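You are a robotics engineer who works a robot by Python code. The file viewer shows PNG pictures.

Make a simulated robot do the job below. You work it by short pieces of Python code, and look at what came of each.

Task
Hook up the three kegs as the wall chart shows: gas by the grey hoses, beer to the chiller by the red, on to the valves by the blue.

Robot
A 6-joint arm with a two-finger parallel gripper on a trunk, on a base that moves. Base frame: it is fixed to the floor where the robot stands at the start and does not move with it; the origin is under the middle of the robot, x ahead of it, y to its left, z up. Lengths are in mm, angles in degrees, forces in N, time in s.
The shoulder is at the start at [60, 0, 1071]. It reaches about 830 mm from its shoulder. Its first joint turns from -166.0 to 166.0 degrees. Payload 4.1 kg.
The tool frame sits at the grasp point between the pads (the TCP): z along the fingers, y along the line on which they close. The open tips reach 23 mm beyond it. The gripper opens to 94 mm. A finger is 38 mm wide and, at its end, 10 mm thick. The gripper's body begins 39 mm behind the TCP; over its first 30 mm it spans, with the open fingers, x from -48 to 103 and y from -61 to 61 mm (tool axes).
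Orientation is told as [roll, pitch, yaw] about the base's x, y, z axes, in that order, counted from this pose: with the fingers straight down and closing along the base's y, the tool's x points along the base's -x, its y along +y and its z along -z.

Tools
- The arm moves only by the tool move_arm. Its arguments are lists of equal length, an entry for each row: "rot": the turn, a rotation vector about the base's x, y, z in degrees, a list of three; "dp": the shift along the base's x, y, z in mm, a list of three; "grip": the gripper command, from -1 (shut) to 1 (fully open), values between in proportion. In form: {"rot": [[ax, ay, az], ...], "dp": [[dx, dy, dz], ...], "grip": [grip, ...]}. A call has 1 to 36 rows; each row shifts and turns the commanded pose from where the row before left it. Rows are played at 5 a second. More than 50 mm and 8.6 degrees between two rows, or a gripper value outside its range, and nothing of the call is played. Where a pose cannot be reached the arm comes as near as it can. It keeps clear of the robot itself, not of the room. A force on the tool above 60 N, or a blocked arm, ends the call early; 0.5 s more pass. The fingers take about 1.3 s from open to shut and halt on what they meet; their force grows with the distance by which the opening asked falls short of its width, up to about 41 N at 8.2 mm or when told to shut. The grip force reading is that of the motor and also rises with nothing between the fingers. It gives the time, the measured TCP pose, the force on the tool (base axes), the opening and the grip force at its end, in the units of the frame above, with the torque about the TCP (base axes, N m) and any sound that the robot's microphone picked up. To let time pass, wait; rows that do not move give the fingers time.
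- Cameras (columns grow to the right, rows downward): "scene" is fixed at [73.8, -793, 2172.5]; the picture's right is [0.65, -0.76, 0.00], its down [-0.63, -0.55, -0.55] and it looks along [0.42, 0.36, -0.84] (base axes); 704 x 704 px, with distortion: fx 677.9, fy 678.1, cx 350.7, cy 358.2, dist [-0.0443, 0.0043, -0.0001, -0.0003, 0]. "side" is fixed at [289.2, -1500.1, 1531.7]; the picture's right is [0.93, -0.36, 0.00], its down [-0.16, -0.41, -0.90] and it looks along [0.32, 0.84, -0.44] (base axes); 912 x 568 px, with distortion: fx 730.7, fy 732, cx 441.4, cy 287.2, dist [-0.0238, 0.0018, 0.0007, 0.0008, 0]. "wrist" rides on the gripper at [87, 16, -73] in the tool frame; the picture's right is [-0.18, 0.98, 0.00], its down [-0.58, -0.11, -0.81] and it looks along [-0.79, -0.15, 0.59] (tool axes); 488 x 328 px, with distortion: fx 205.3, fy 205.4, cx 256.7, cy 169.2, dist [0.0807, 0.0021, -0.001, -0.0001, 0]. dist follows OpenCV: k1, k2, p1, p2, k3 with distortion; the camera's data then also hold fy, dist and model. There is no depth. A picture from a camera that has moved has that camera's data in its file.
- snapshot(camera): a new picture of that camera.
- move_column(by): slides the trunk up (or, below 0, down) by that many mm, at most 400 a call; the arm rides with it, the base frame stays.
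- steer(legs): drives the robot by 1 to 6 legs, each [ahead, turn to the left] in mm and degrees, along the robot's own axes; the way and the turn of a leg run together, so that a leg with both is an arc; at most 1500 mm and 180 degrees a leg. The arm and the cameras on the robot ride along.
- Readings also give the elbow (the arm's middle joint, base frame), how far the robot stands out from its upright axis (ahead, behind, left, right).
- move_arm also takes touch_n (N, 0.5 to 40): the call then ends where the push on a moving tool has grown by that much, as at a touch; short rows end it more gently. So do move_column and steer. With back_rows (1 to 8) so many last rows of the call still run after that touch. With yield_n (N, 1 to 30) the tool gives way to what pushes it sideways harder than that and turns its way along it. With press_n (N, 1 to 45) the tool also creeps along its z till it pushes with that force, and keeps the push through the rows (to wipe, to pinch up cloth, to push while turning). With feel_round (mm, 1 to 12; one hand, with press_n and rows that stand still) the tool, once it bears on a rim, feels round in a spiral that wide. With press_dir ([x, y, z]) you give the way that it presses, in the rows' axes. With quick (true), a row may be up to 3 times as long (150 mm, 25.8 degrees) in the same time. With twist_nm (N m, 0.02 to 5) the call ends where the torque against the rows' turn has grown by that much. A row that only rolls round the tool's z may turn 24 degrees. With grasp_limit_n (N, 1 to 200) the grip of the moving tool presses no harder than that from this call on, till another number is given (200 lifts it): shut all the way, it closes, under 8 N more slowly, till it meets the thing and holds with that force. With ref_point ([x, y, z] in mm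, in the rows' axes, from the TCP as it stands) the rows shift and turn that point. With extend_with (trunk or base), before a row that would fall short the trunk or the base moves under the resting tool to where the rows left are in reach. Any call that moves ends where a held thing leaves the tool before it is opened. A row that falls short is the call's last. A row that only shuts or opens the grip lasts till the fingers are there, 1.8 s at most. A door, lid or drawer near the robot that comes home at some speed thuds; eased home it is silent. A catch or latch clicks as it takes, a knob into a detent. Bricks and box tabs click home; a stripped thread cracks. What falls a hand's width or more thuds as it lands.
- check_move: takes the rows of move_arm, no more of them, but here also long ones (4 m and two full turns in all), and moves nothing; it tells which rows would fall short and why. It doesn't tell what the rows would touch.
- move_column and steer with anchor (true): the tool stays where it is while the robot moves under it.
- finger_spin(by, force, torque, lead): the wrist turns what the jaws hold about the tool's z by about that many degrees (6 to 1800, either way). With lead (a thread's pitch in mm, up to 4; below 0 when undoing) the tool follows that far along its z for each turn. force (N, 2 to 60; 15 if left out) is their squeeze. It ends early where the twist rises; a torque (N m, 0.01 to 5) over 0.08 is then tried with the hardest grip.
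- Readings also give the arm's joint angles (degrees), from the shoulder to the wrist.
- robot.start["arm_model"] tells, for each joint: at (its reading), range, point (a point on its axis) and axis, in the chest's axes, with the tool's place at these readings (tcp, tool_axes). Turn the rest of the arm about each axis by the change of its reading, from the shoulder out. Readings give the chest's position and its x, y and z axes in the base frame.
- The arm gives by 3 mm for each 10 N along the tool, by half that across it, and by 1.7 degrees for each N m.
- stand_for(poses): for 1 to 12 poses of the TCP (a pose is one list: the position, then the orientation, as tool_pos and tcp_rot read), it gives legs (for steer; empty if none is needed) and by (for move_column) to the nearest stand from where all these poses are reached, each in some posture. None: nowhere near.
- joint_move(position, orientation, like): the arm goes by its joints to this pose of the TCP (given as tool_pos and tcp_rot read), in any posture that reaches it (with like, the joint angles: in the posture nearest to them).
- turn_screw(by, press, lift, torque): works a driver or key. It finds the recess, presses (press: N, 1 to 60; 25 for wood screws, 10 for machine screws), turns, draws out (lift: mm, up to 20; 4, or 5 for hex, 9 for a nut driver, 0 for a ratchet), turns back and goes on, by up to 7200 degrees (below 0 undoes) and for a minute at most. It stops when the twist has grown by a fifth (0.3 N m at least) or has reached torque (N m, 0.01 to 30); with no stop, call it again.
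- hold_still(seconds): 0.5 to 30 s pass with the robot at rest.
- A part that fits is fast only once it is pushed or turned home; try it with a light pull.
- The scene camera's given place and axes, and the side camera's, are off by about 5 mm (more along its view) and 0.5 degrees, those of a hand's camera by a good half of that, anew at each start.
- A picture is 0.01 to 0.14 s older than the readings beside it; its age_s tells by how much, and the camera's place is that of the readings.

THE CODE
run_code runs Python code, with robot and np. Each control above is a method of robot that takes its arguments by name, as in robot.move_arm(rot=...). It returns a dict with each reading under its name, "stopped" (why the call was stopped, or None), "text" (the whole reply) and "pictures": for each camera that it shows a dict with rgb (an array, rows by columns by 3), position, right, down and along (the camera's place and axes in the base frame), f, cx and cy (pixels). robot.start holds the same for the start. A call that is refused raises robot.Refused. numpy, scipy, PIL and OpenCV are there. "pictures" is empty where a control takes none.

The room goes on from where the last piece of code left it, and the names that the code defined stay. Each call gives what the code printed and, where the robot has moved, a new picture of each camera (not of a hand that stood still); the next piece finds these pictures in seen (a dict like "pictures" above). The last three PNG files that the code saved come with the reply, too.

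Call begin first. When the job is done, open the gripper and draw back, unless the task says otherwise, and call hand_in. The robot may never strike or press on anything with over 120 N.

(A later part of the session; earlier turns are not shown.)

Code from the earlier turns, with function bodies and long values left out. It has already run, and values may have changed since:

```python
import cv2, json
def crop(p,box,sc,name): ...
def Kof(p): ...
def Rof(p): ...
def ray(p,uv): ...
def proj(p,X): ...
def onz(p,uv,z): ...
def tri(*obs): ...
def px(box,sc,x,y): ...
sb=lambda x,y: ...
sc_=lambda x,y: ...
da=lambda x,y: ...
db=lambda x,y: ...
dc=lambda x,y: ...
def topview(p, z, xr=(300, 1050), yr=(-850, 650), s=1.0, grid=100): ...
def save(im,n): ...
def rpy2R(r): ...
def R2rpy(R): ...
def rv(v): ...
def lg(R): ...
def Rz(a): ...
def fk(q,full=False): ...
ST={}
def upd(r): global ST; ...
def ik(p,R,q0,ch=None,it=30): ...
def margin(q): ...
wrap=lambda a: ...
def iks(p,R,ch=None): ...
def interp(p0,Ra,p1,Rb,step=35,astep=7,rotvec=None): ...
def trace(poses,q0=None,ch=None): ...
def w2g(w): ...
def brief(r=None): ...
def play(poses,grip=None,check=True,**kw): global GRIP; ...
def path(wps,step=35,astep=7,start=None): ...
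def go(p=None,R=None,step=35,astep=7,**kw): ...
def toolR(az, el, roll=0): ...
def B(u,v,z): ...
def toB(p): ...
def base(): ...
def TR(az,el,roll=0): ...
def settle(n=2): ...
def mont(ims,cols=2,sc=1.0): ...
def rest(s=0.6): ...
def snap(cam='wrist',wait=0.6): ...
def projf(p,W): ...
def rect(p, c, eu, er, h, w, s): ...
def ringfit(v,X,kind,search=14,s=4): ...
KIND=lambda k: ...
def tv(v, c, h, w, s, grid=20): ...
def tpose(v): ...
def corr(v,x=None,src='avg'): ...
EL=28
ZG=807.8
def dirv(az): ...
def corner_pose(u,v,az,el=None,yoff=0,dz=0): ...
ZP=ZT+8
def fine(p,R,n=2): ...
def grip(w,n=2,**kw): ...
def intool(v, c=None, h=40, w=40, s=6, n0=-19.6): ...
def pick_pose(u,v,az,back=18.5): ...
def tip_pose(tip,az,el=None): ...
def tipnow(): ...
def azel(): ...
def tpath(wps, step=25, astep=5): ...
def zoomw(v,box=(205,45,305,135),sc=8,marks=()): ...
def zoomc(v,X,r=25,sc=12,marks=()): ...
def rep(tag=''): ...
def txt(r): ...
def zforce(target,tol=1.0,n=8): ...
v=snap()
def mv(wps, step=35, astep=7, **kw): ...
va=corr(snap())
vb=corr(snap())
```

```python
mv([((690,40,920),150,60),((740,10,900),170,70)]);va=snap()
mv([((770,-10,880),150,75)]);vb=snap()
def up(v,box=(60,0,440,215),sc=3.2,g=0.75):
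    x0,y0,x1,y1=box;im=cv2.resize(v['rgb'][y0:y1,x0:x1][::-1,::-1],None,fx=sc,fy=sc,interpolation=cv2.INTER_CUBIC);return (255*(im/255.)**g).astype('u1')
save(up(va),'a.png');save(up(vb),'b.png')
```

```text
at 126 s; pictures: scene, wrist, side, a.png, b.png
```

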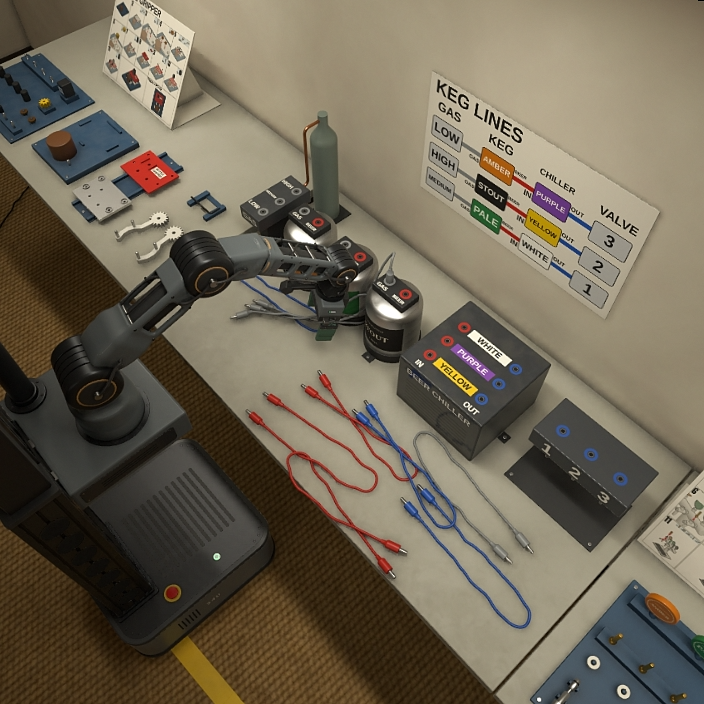

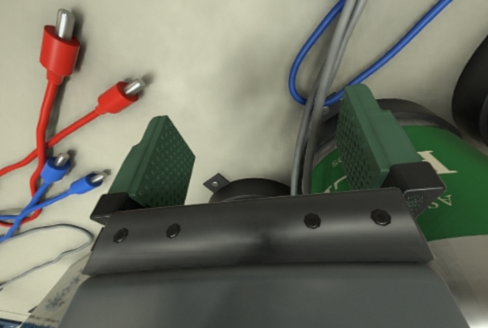

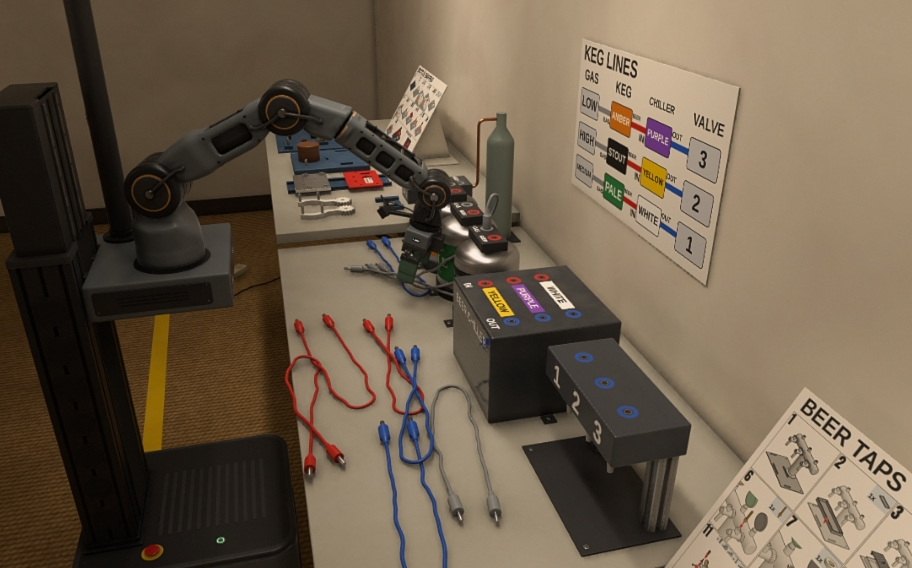

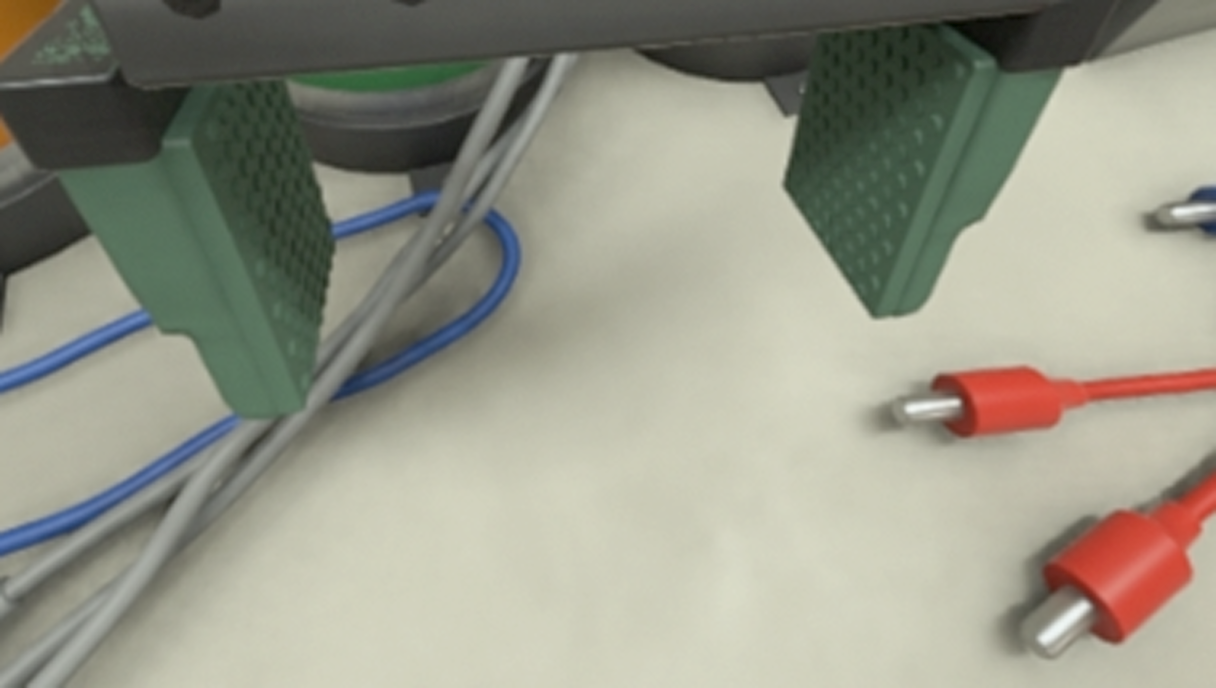

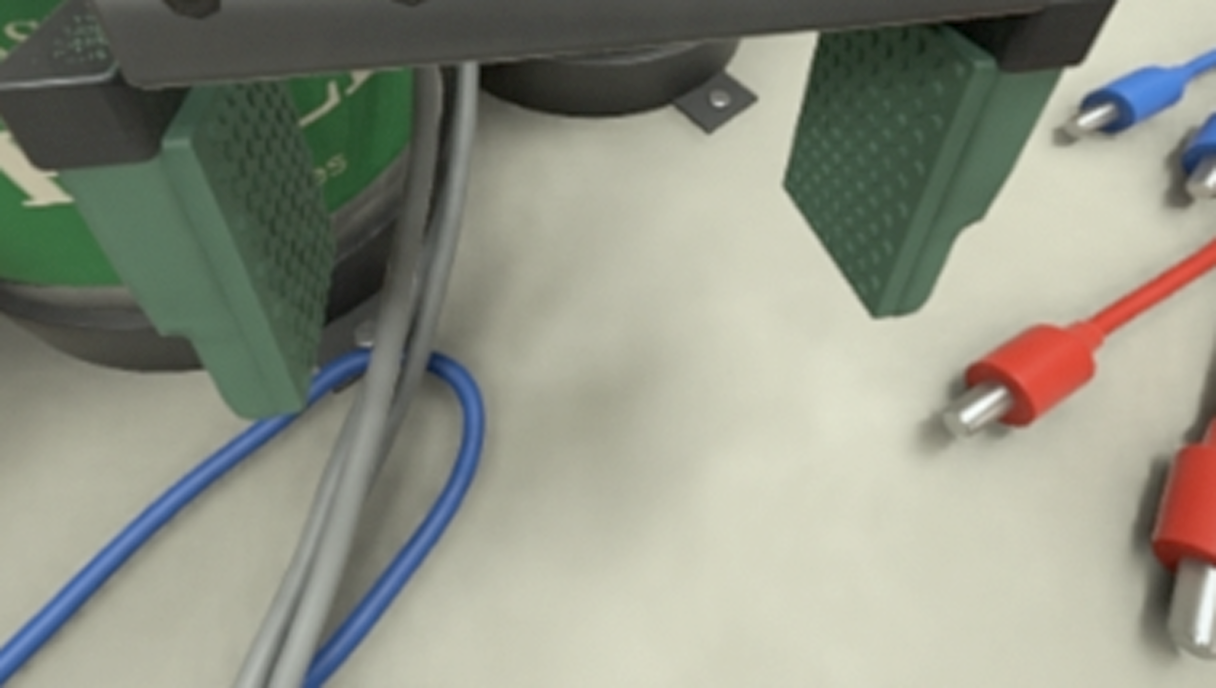

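```python
def down_to(p,R,h=15,tn=4):
    go(p+[0,0,h],R);fine(p+[0,0,h],R,1)
    go(p+[0,0,-0.3],R,step=4,touch_n=tn)
    if ST['stopped']: print('touch at dz',(ST['p']-p)[2].round(1))
def grab(u,v,az,el=80,w=32,back=15):
    # (u,v): middle of the thing on the bench
    c=np.array([u,v])-back*np.array([np.cos(np.radians(az)),np.sin(np.radians(az))])
    p,R=corner_pose(c[0],c[1],az,el,dz=0.7)
    t=toB(p);mv([(t+[0,0,60],az,el)],grip=w2g(w));down_to(p,R);grip(0,5);brief()
grab(662,187,160)
t=toB(ST['p'])
mv([(t+[0,0,30],160,80),((610,110,840),165,80),((585,20,830),172,80)],step=15);rest();brief()
crop(snap('scene',0),(210,230,420,400),5,'c.png')
```

```text
t 132.7 p [679.2 103.9 806.9] rpy [0.2, 9.9, -27.2] F [-1.1 -0.3  0.4] w 16.3 41.3 q [-12.   46.5 105.1   9.1  37.1  24.7] stop: None
t 136.9 p [583.8 -53.4 828.9] rpy [-0.2, 10.3, -15.1] F [-0.1  0.  -0.2] w 16.6 40.7 q [ 10.6  35.5 123.1  -1.1  31.7  -1.3] stop: None
at 137 s; pictures: scene, wrist, side, c.png
```

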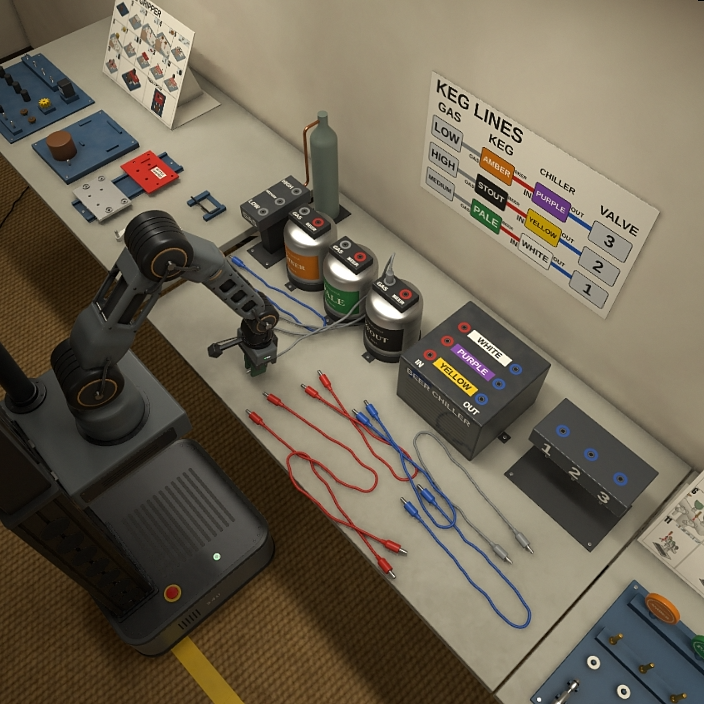

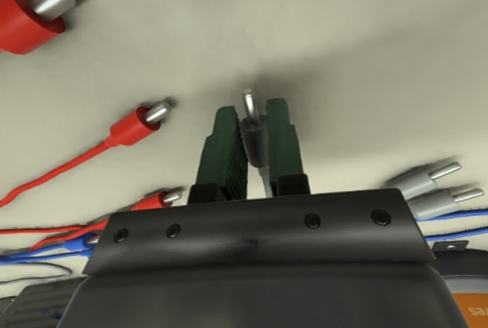

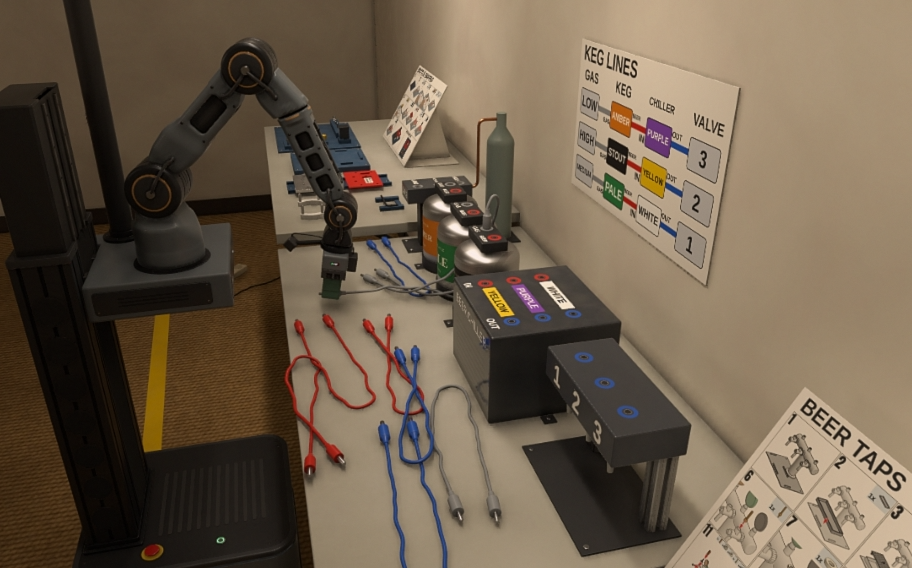

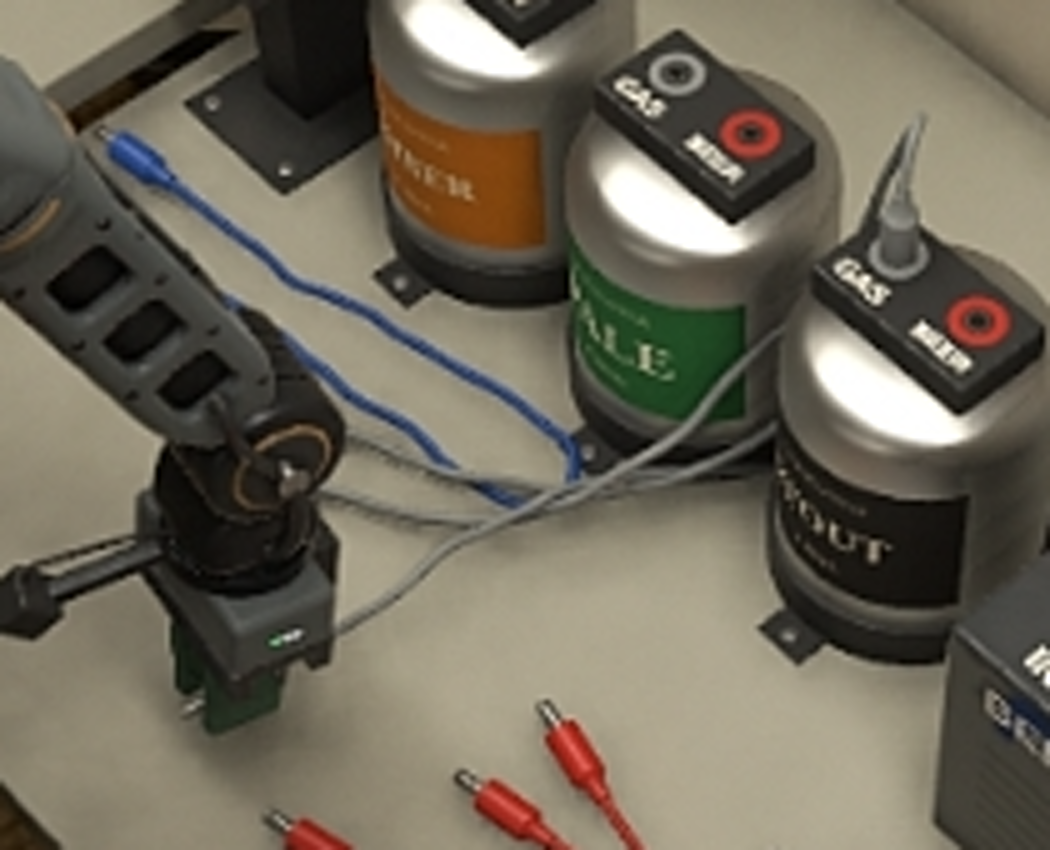

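```python
def lay(w=34,el=None,up_=45):
    a,e=azel();z=ZG-27.6+(19*np.cos(np.radians(e))+23*np.sin(np.radians(e)))+1.5
    go(np.r_[ST['p'][:2],z],step=6,touch_n=5);grip(w,3);go(ST['p']+[0,0,up_],step=15)
lay()
mv([((700,-20,900),180,80),((770,-45,880),178,108)],grip=1);va=snap()
mv([((770,-10,930),165,100)]);vb=snap()
mv([((760,-70,860),190,100)]);vc=snap()
save(up(va),'a.png');save(up(vb),'b.png');save(up(vc),'c.png')
```

```text
at 147 s; pictures: scene, wrist, side, a.png, b.png, c.png
```

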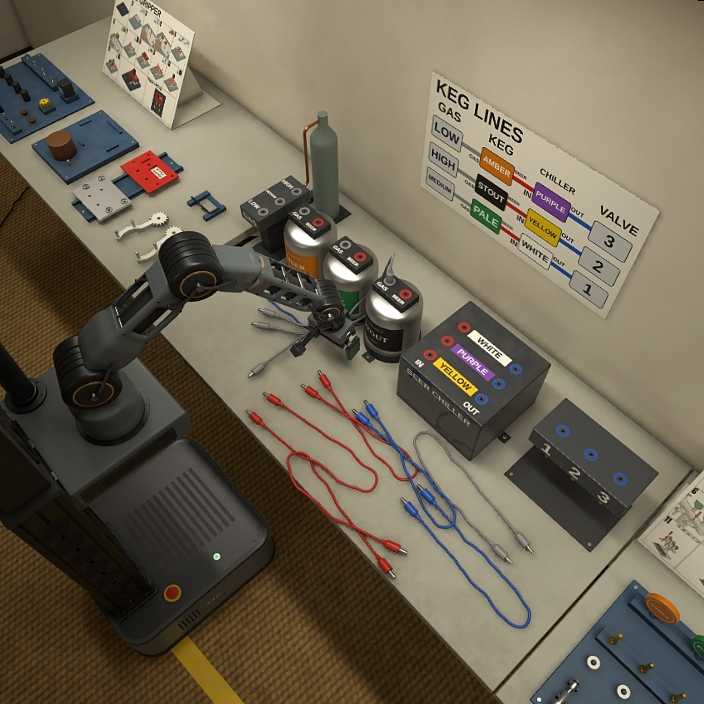

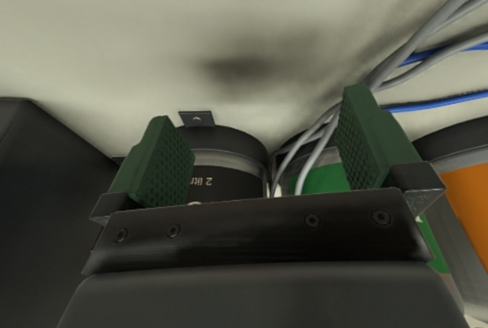

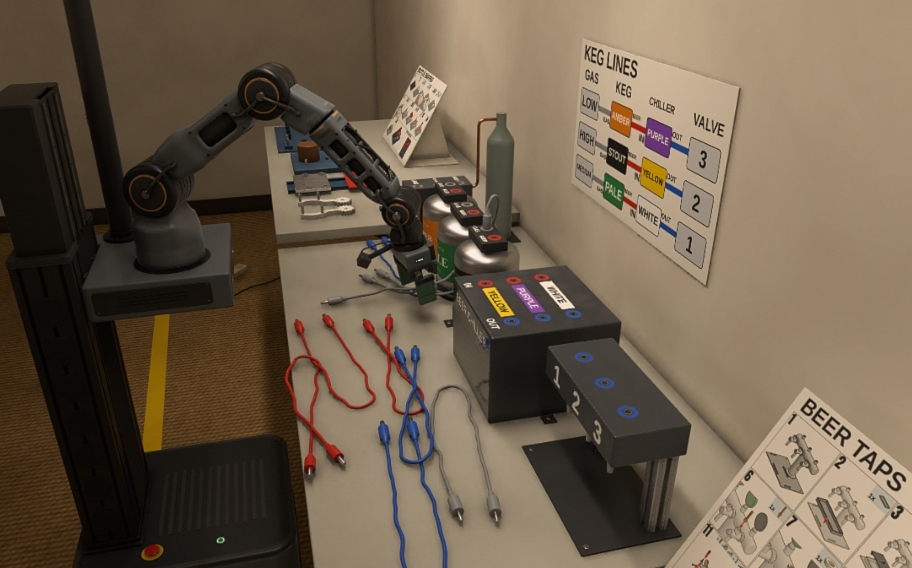

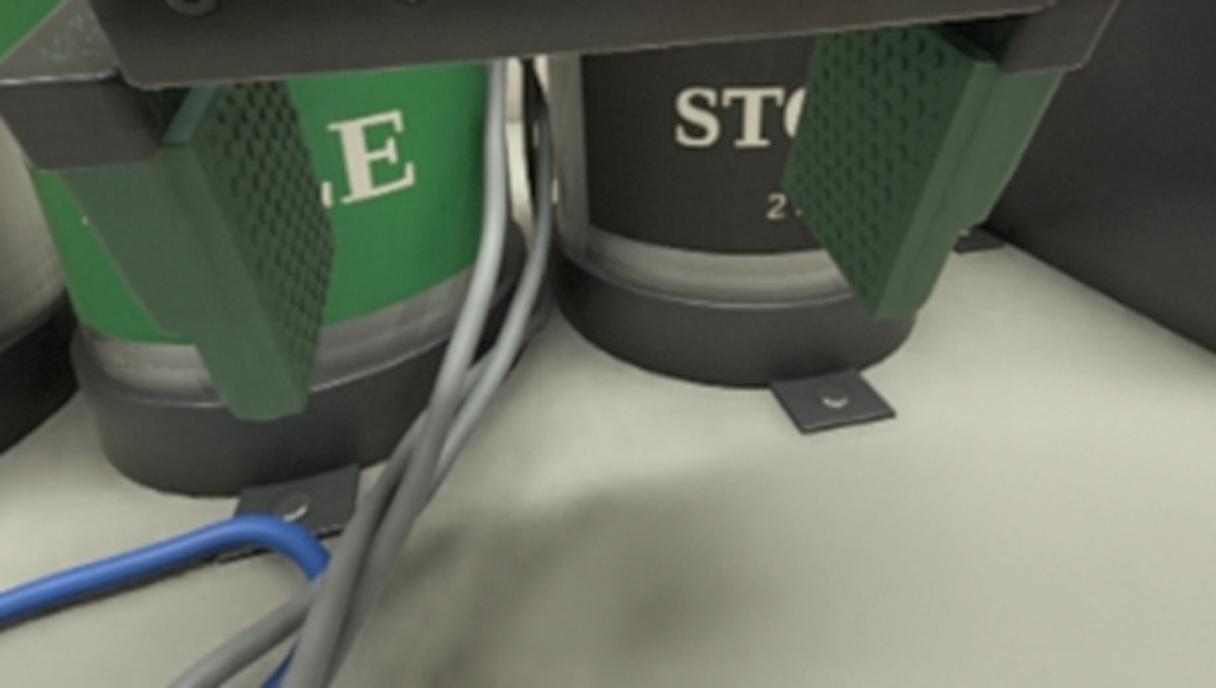

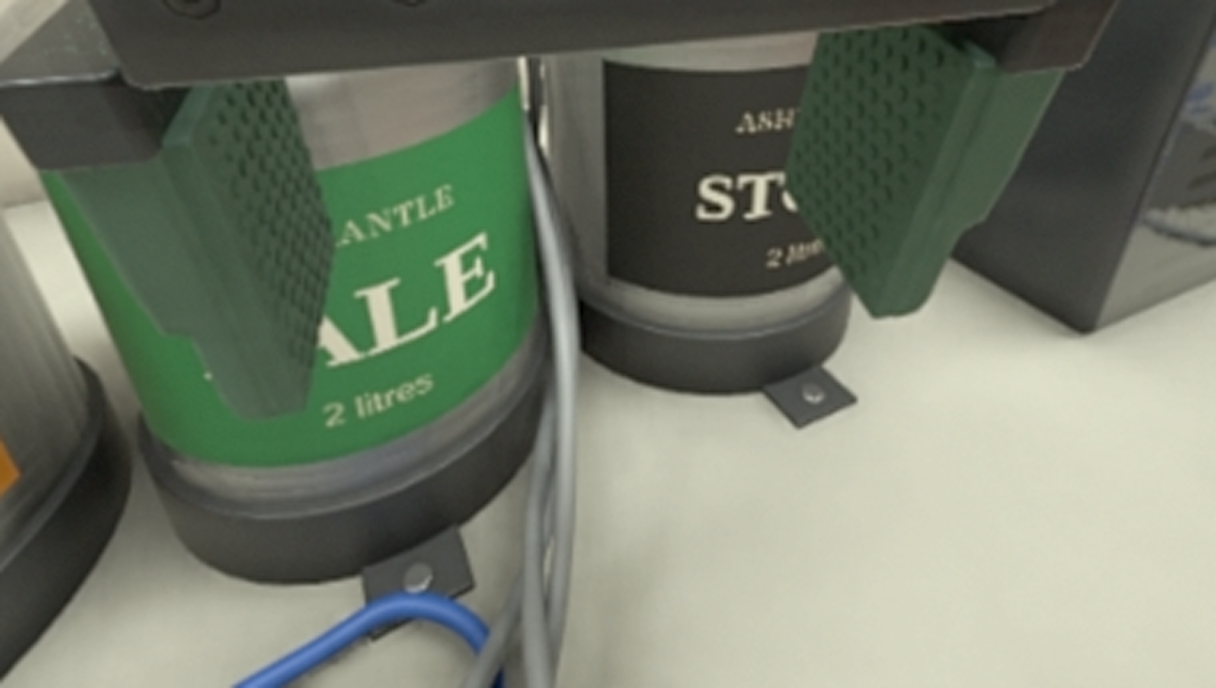

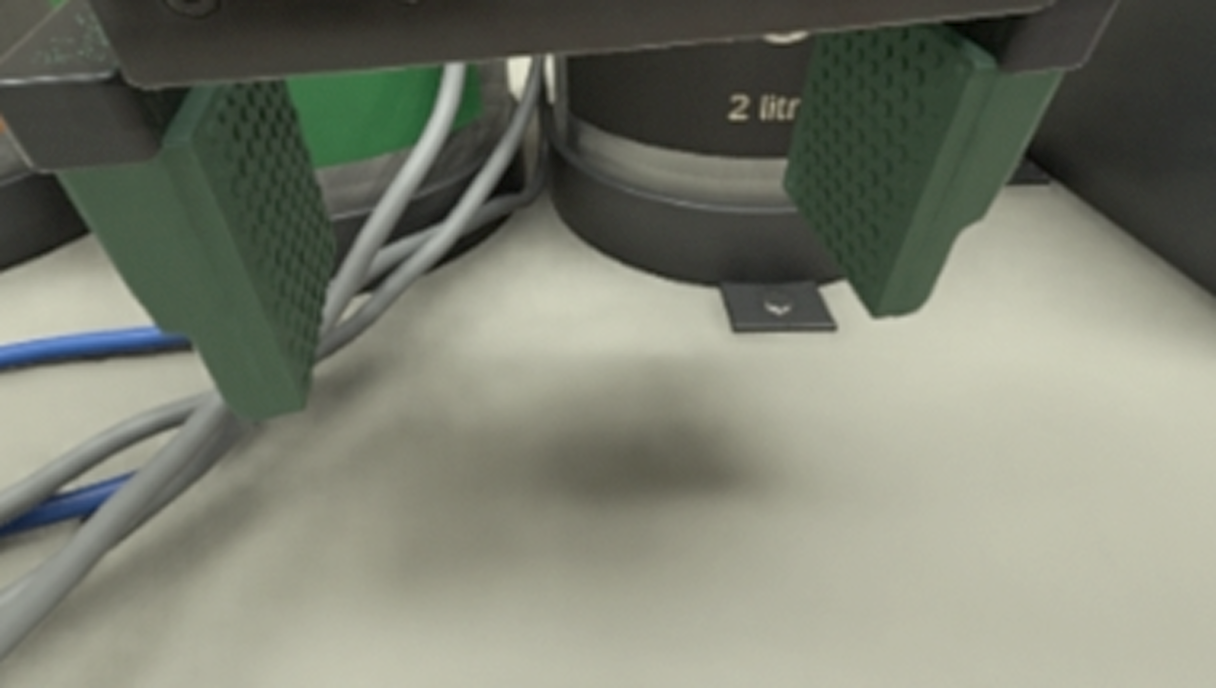

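```python
mv([((720,-20,900),150,70),((730,40,880),100,38)]);va=corr(snap())
mv([((720,110,870),110,30)]);vb=corr(snap())
mv([((760,40,890),135,62)]);vc=corr(snap())
save(tv(va,(770,40,ZP),90,110,5,20),'a.png');save(tv(vb,(720,120,ZP),90,110,5,20),'b.png');save(up(vc),'c.png')
```

```text
at 155 s; pictures: scene, wrist, side, a.png, b.png, c.png
```

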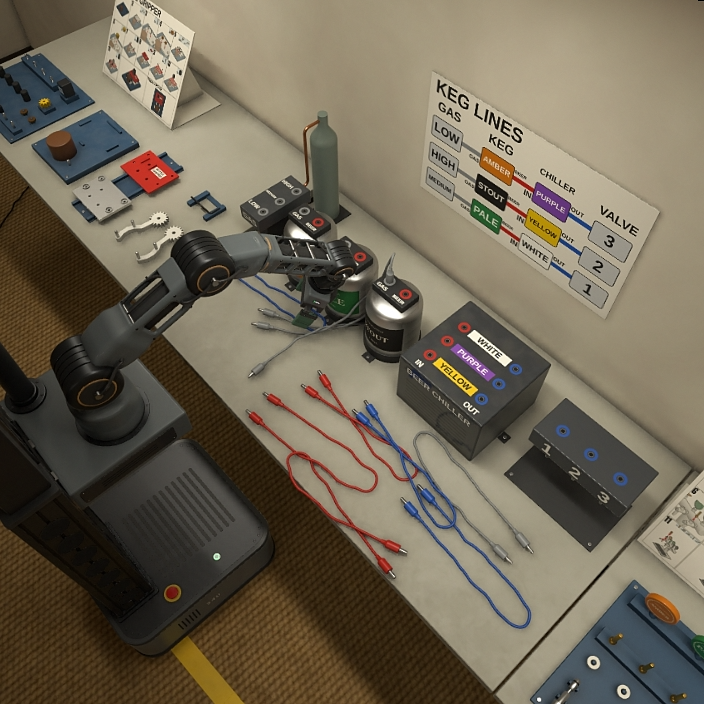

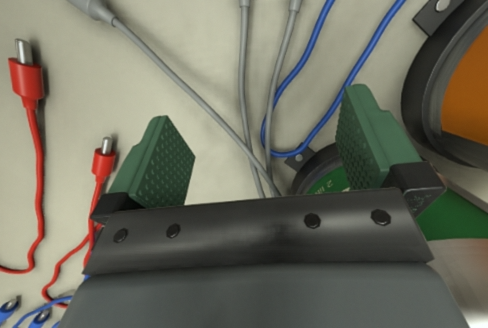

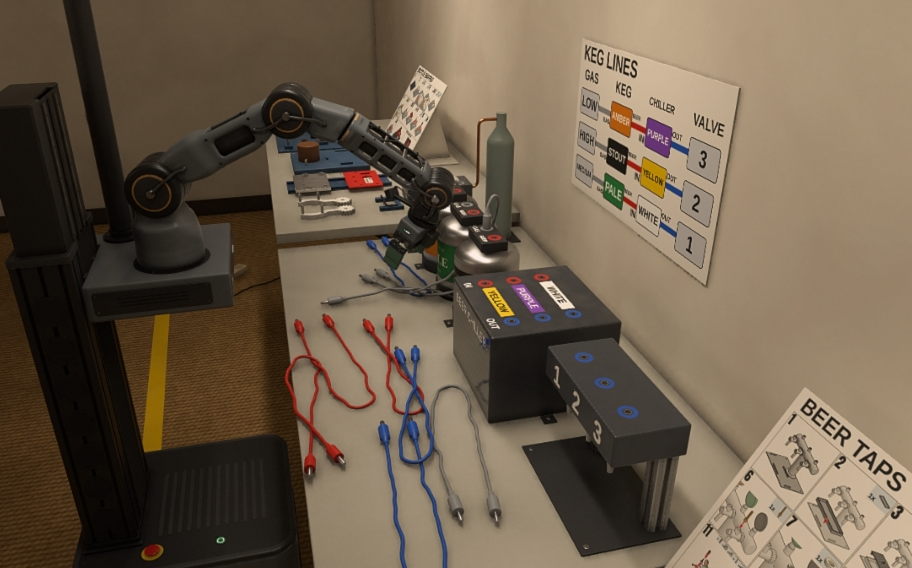

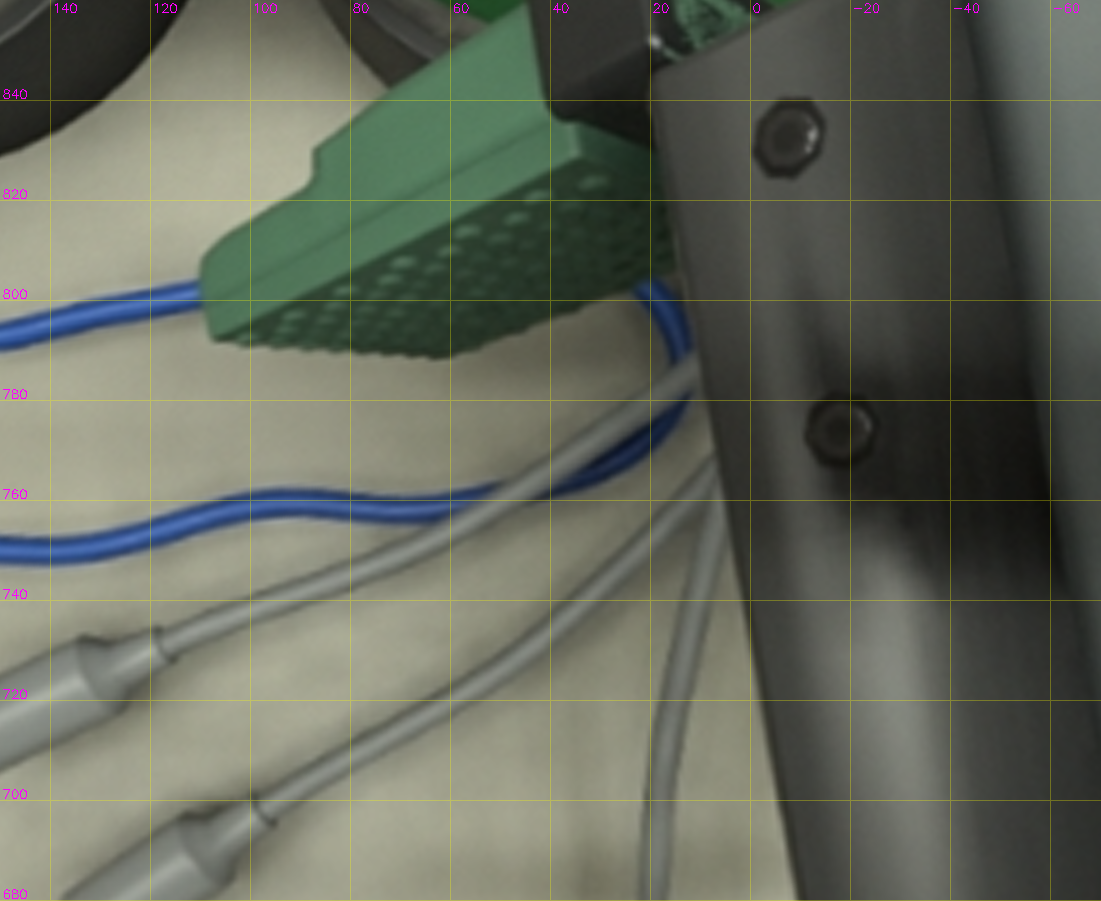

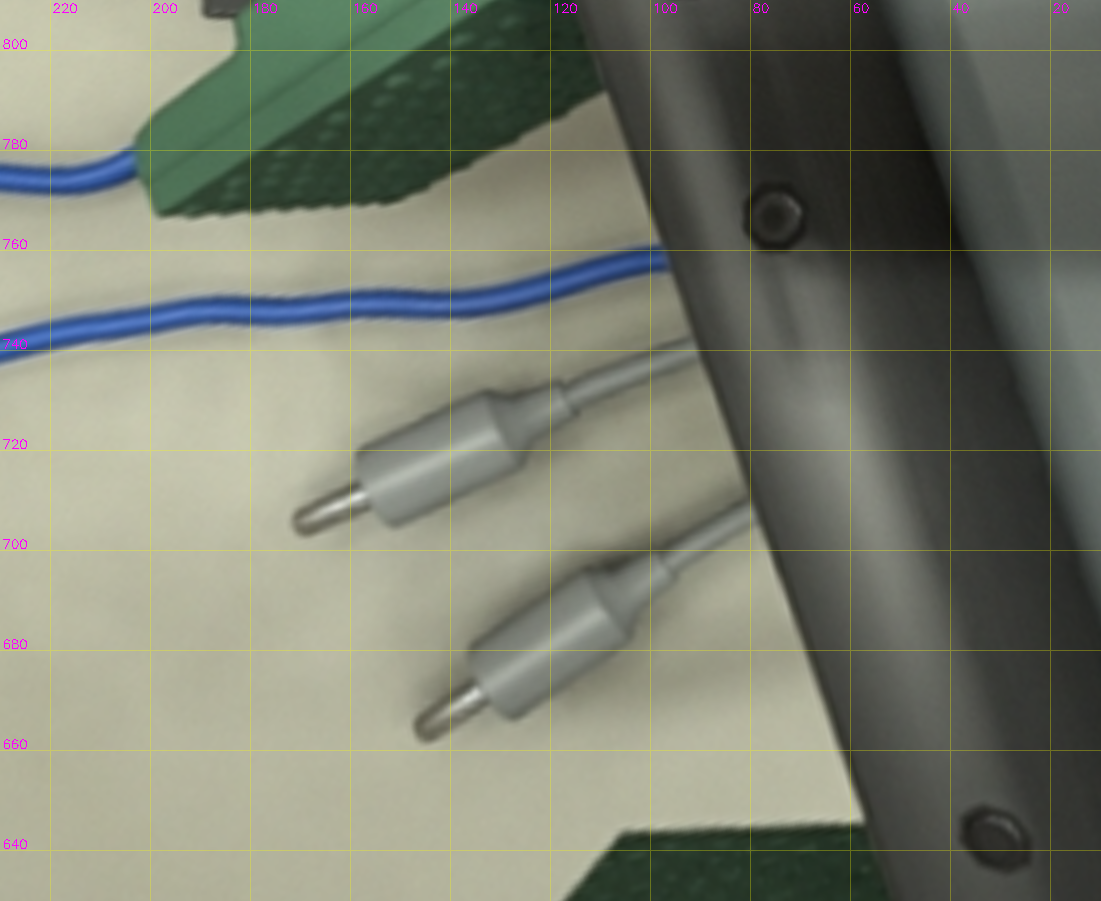

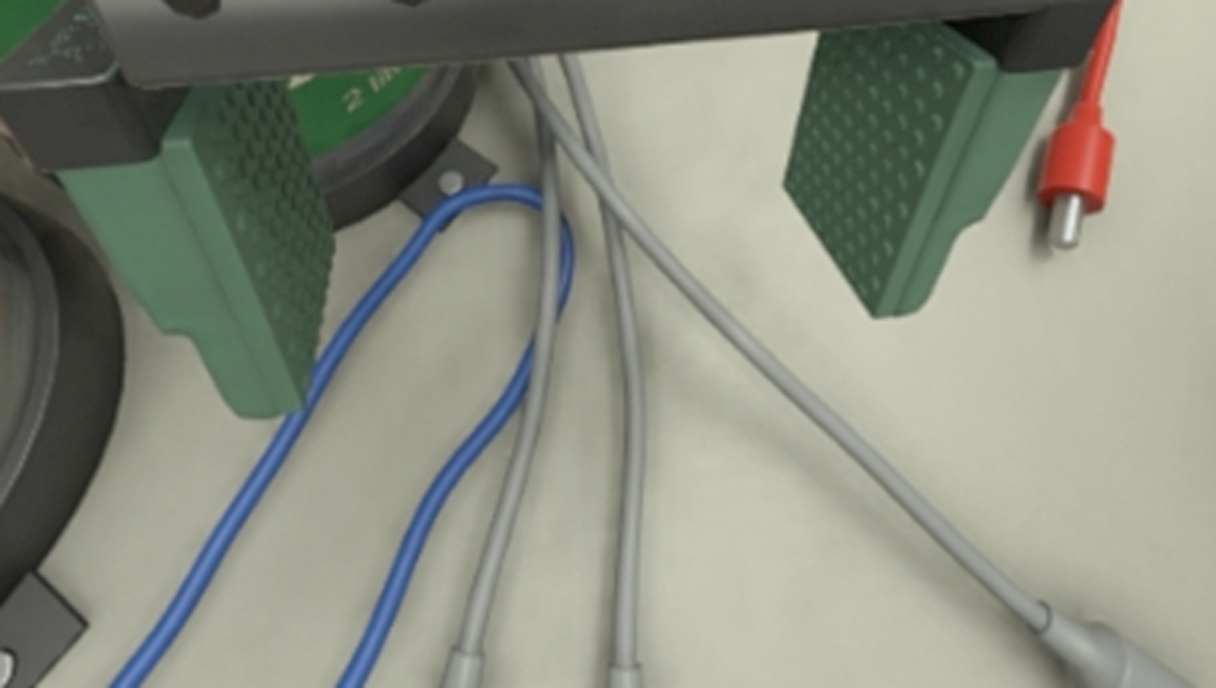

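```python
def look(u,v,az,el=45,h=75):
    # camera over the point (u,v) on the bench
    p,R=corner_pose(u,v,az,el);t=toB(p)+[0,0,h]-np.r_[np.cos(np.radians(az)),np.sin(np.radians(az)),0]*(el-28)*0.8
    mv([(t,az,el)],grip=1);w=corr(snap());save(tv(w,(u,v,ZP),60,60,7,10),'a.png');return w
w=look(580,20,172,45)
```

```text
at 157 s; pictures: scene, wrist, side, a.png
```

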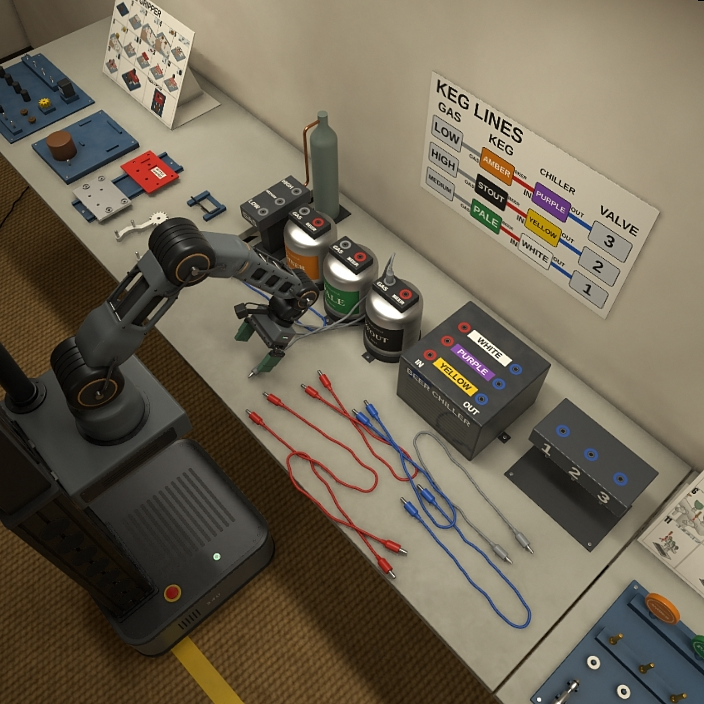

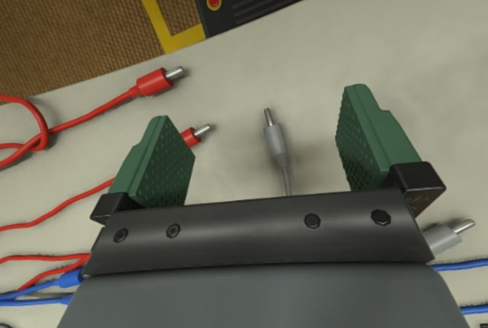

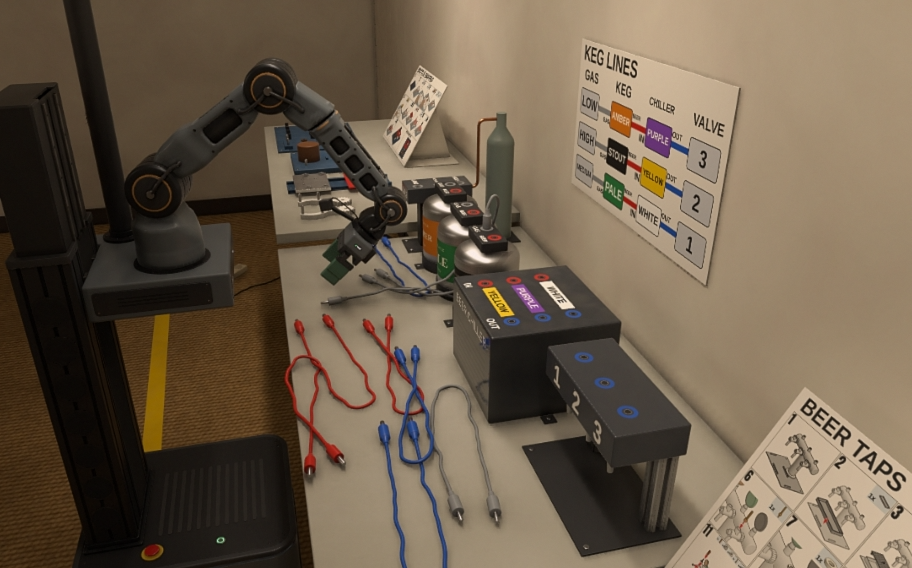

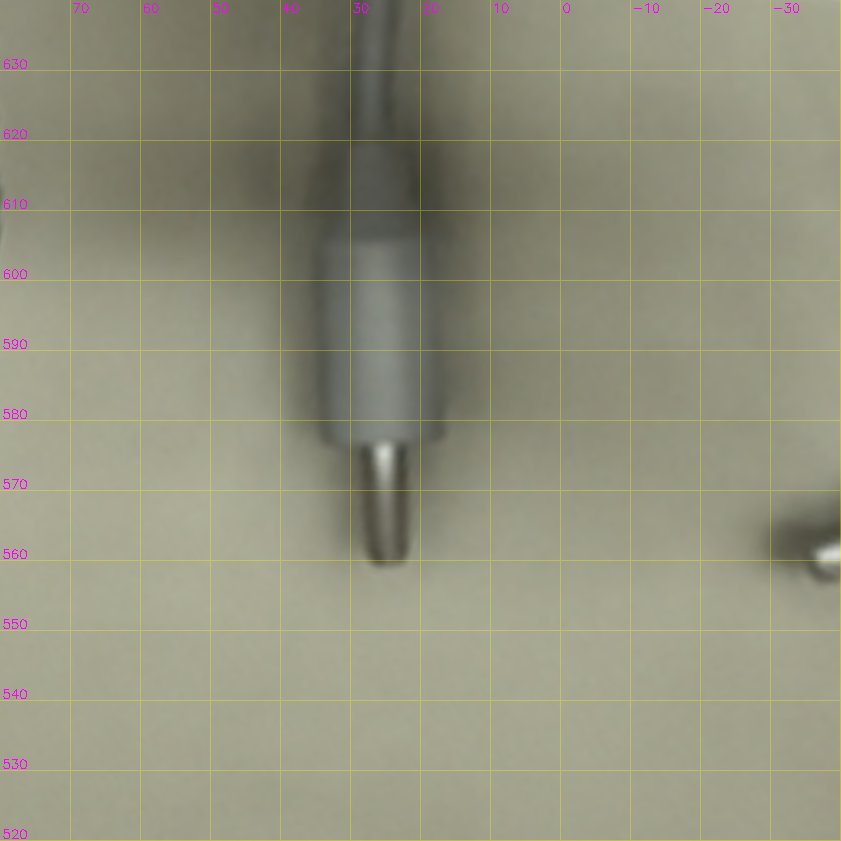

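```python
grab(591,25.7,182)
t=toB(ST['p'])
mv([(t+[0,0,45],180,80),((640,130,865),145,80),((700,200,865),115,80),((756,215,850),103,80)],step=15);rest();brief()
lay()
w=look(712,157,108,30,60)
crop(snap('scene',0),(210,230,420,400),5,'c.png')
```

```text
t 163.5 p [590.5 -46.8 807.5] rpy [-0.2, 10.3, -5.4] F [1.3 0.9 0.7] w 16.5 40.4 q [  8.5  39.8 121.3  -4.   29.1  -6.3] stop: None
t 169.0 p [776.  120.3 848.2] rpy [0.0, 9.9, -84.2] F [-0.6  0.8  0.1] w 16.5 41.5 q [-11.3  49.7  87.5  14.3  44.   78.2] stop: None
STOP stopped in row 7: the force on the tool changed by as much as was asked; the commanded pose now lies on the row's line, as far along as the tool got
at 176 s; pictures: scene, wrist, side, a.png, c.png
```

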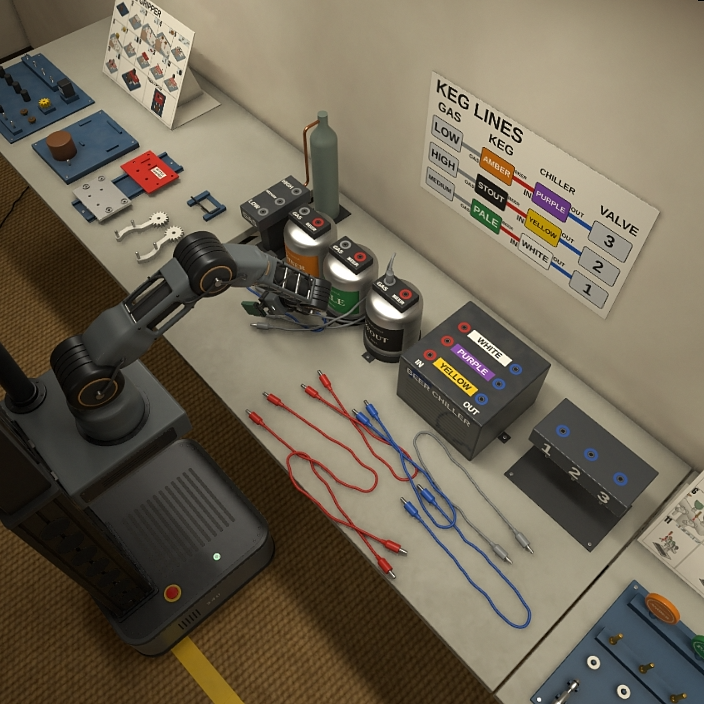

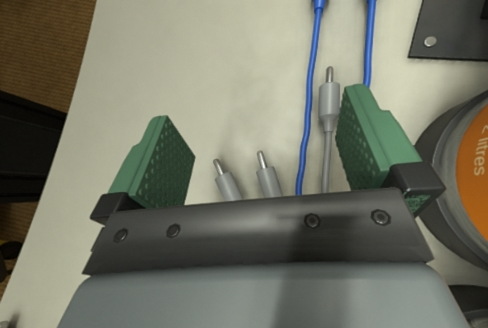

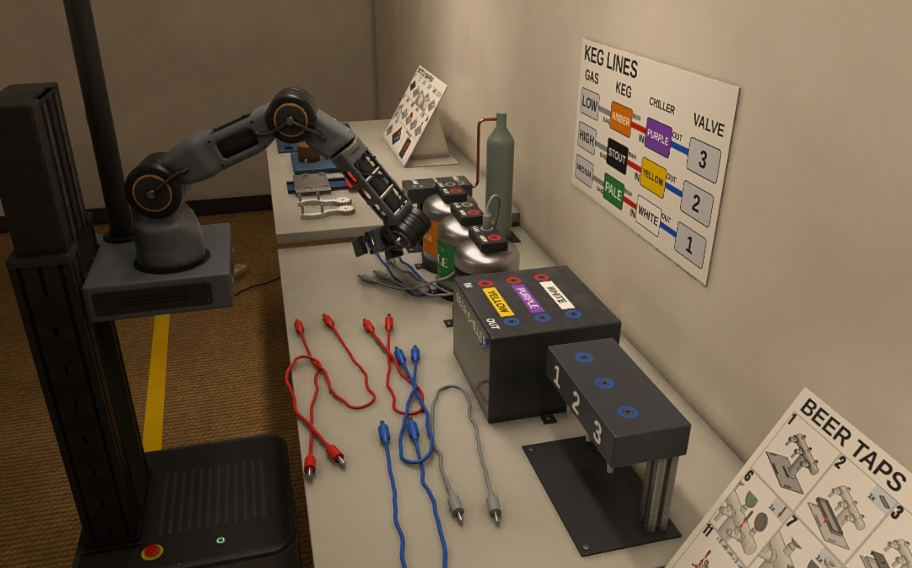

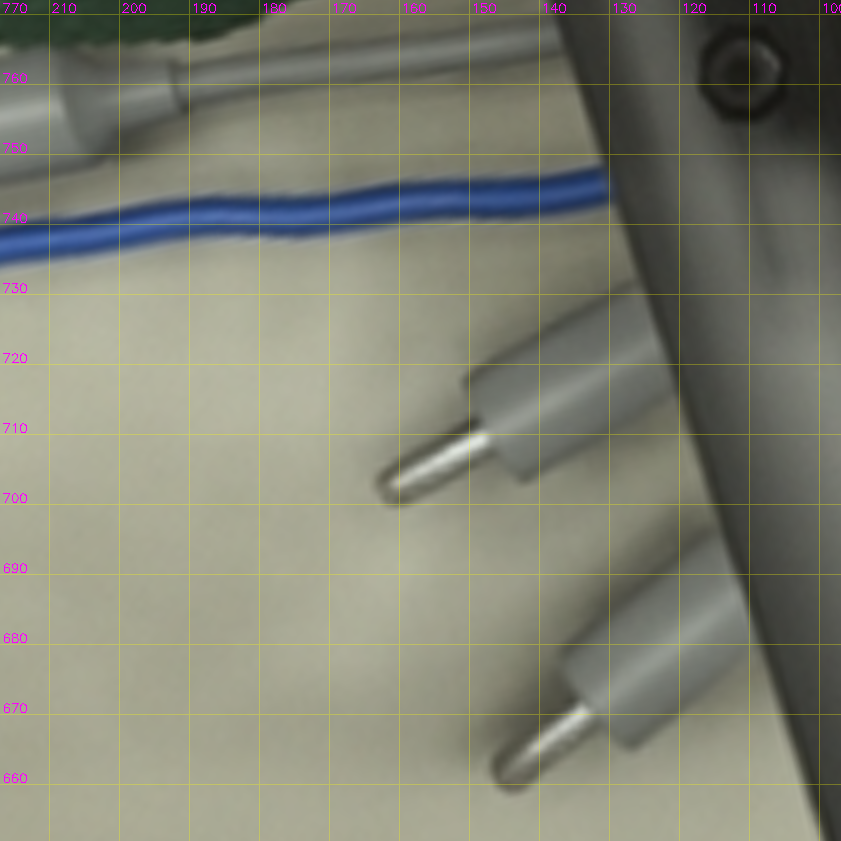

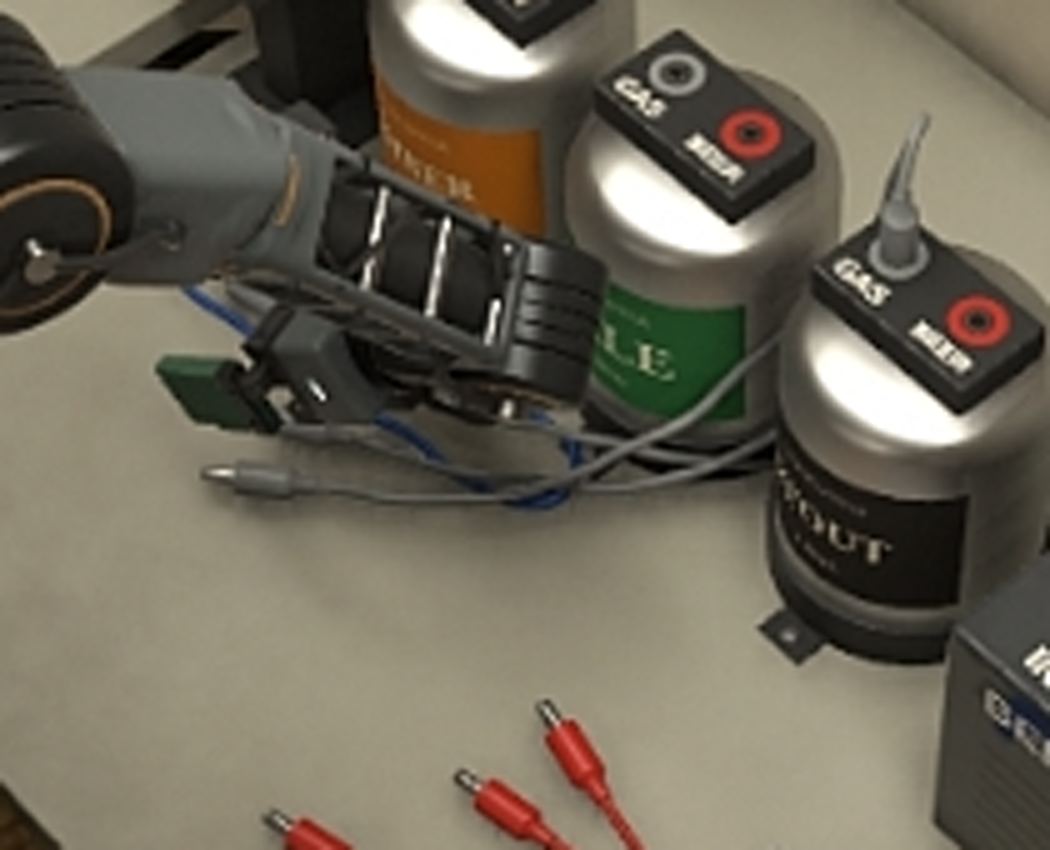

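```python
def pick(u,v,az,azt=None,w=29,back=19.5,lift=35):
    # (u,v): front of the plug's body; az: the plug's heading; azt: the tool's
    azt=az if azt is None else azt
    c=np.array([u,v])-back*np.array([np.cos(np.radians(az)),np.sin(np.radians(az))])
    p,R=corner_pose(c[0],c[1],azt)
    mv([(toB(p)+[0,0,28],azt,EL)],grip=w2g(w));fine(p+[0,0,24],R,2)
    go(p+[0,0,-1.2],R,step=3,touch_n=3.5)
    if ST['stopped']: print('touch at dz',(ST['p']-p)[2].round(1))
    a=snap();z=ST['p'][2];print('z',z,'F',ST['F'])
    if z>p[2]+3: save(intool(a),'a.png');raise RuntimeError('held up')
    grip(0,6);brief()
    go(ST['p']+[0,0,lift],step=10);c=snap();brief()
    save(mont([intool(a),intool(c)],2),'a.png');return c
c=pick(710.5,147,118,111,w=28)
```

```text
STOP stopped in row 9: the force on the tool changed by as much as was asked; the commanded pose now lies on the row's line, as far along as the tool got
touch at dz 3.7
z 811.6 F [0.6 0.1 1.6]
Traceback (most recent call last):
  File "code31", line 15, in <module>
    c=pick(710.5,147,118,111,w=28)
  File "code31", line 11, in pick
    if z>p[2]+3: save(intool(a),'a.png');raise RuntimeError('held up')
                                         ^^^^^^^^^^^^^^^^^^^^^^^^^^^^^
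RuntimeError: held up
at 182 s; pictures: scene, wrist, side, a.png
```

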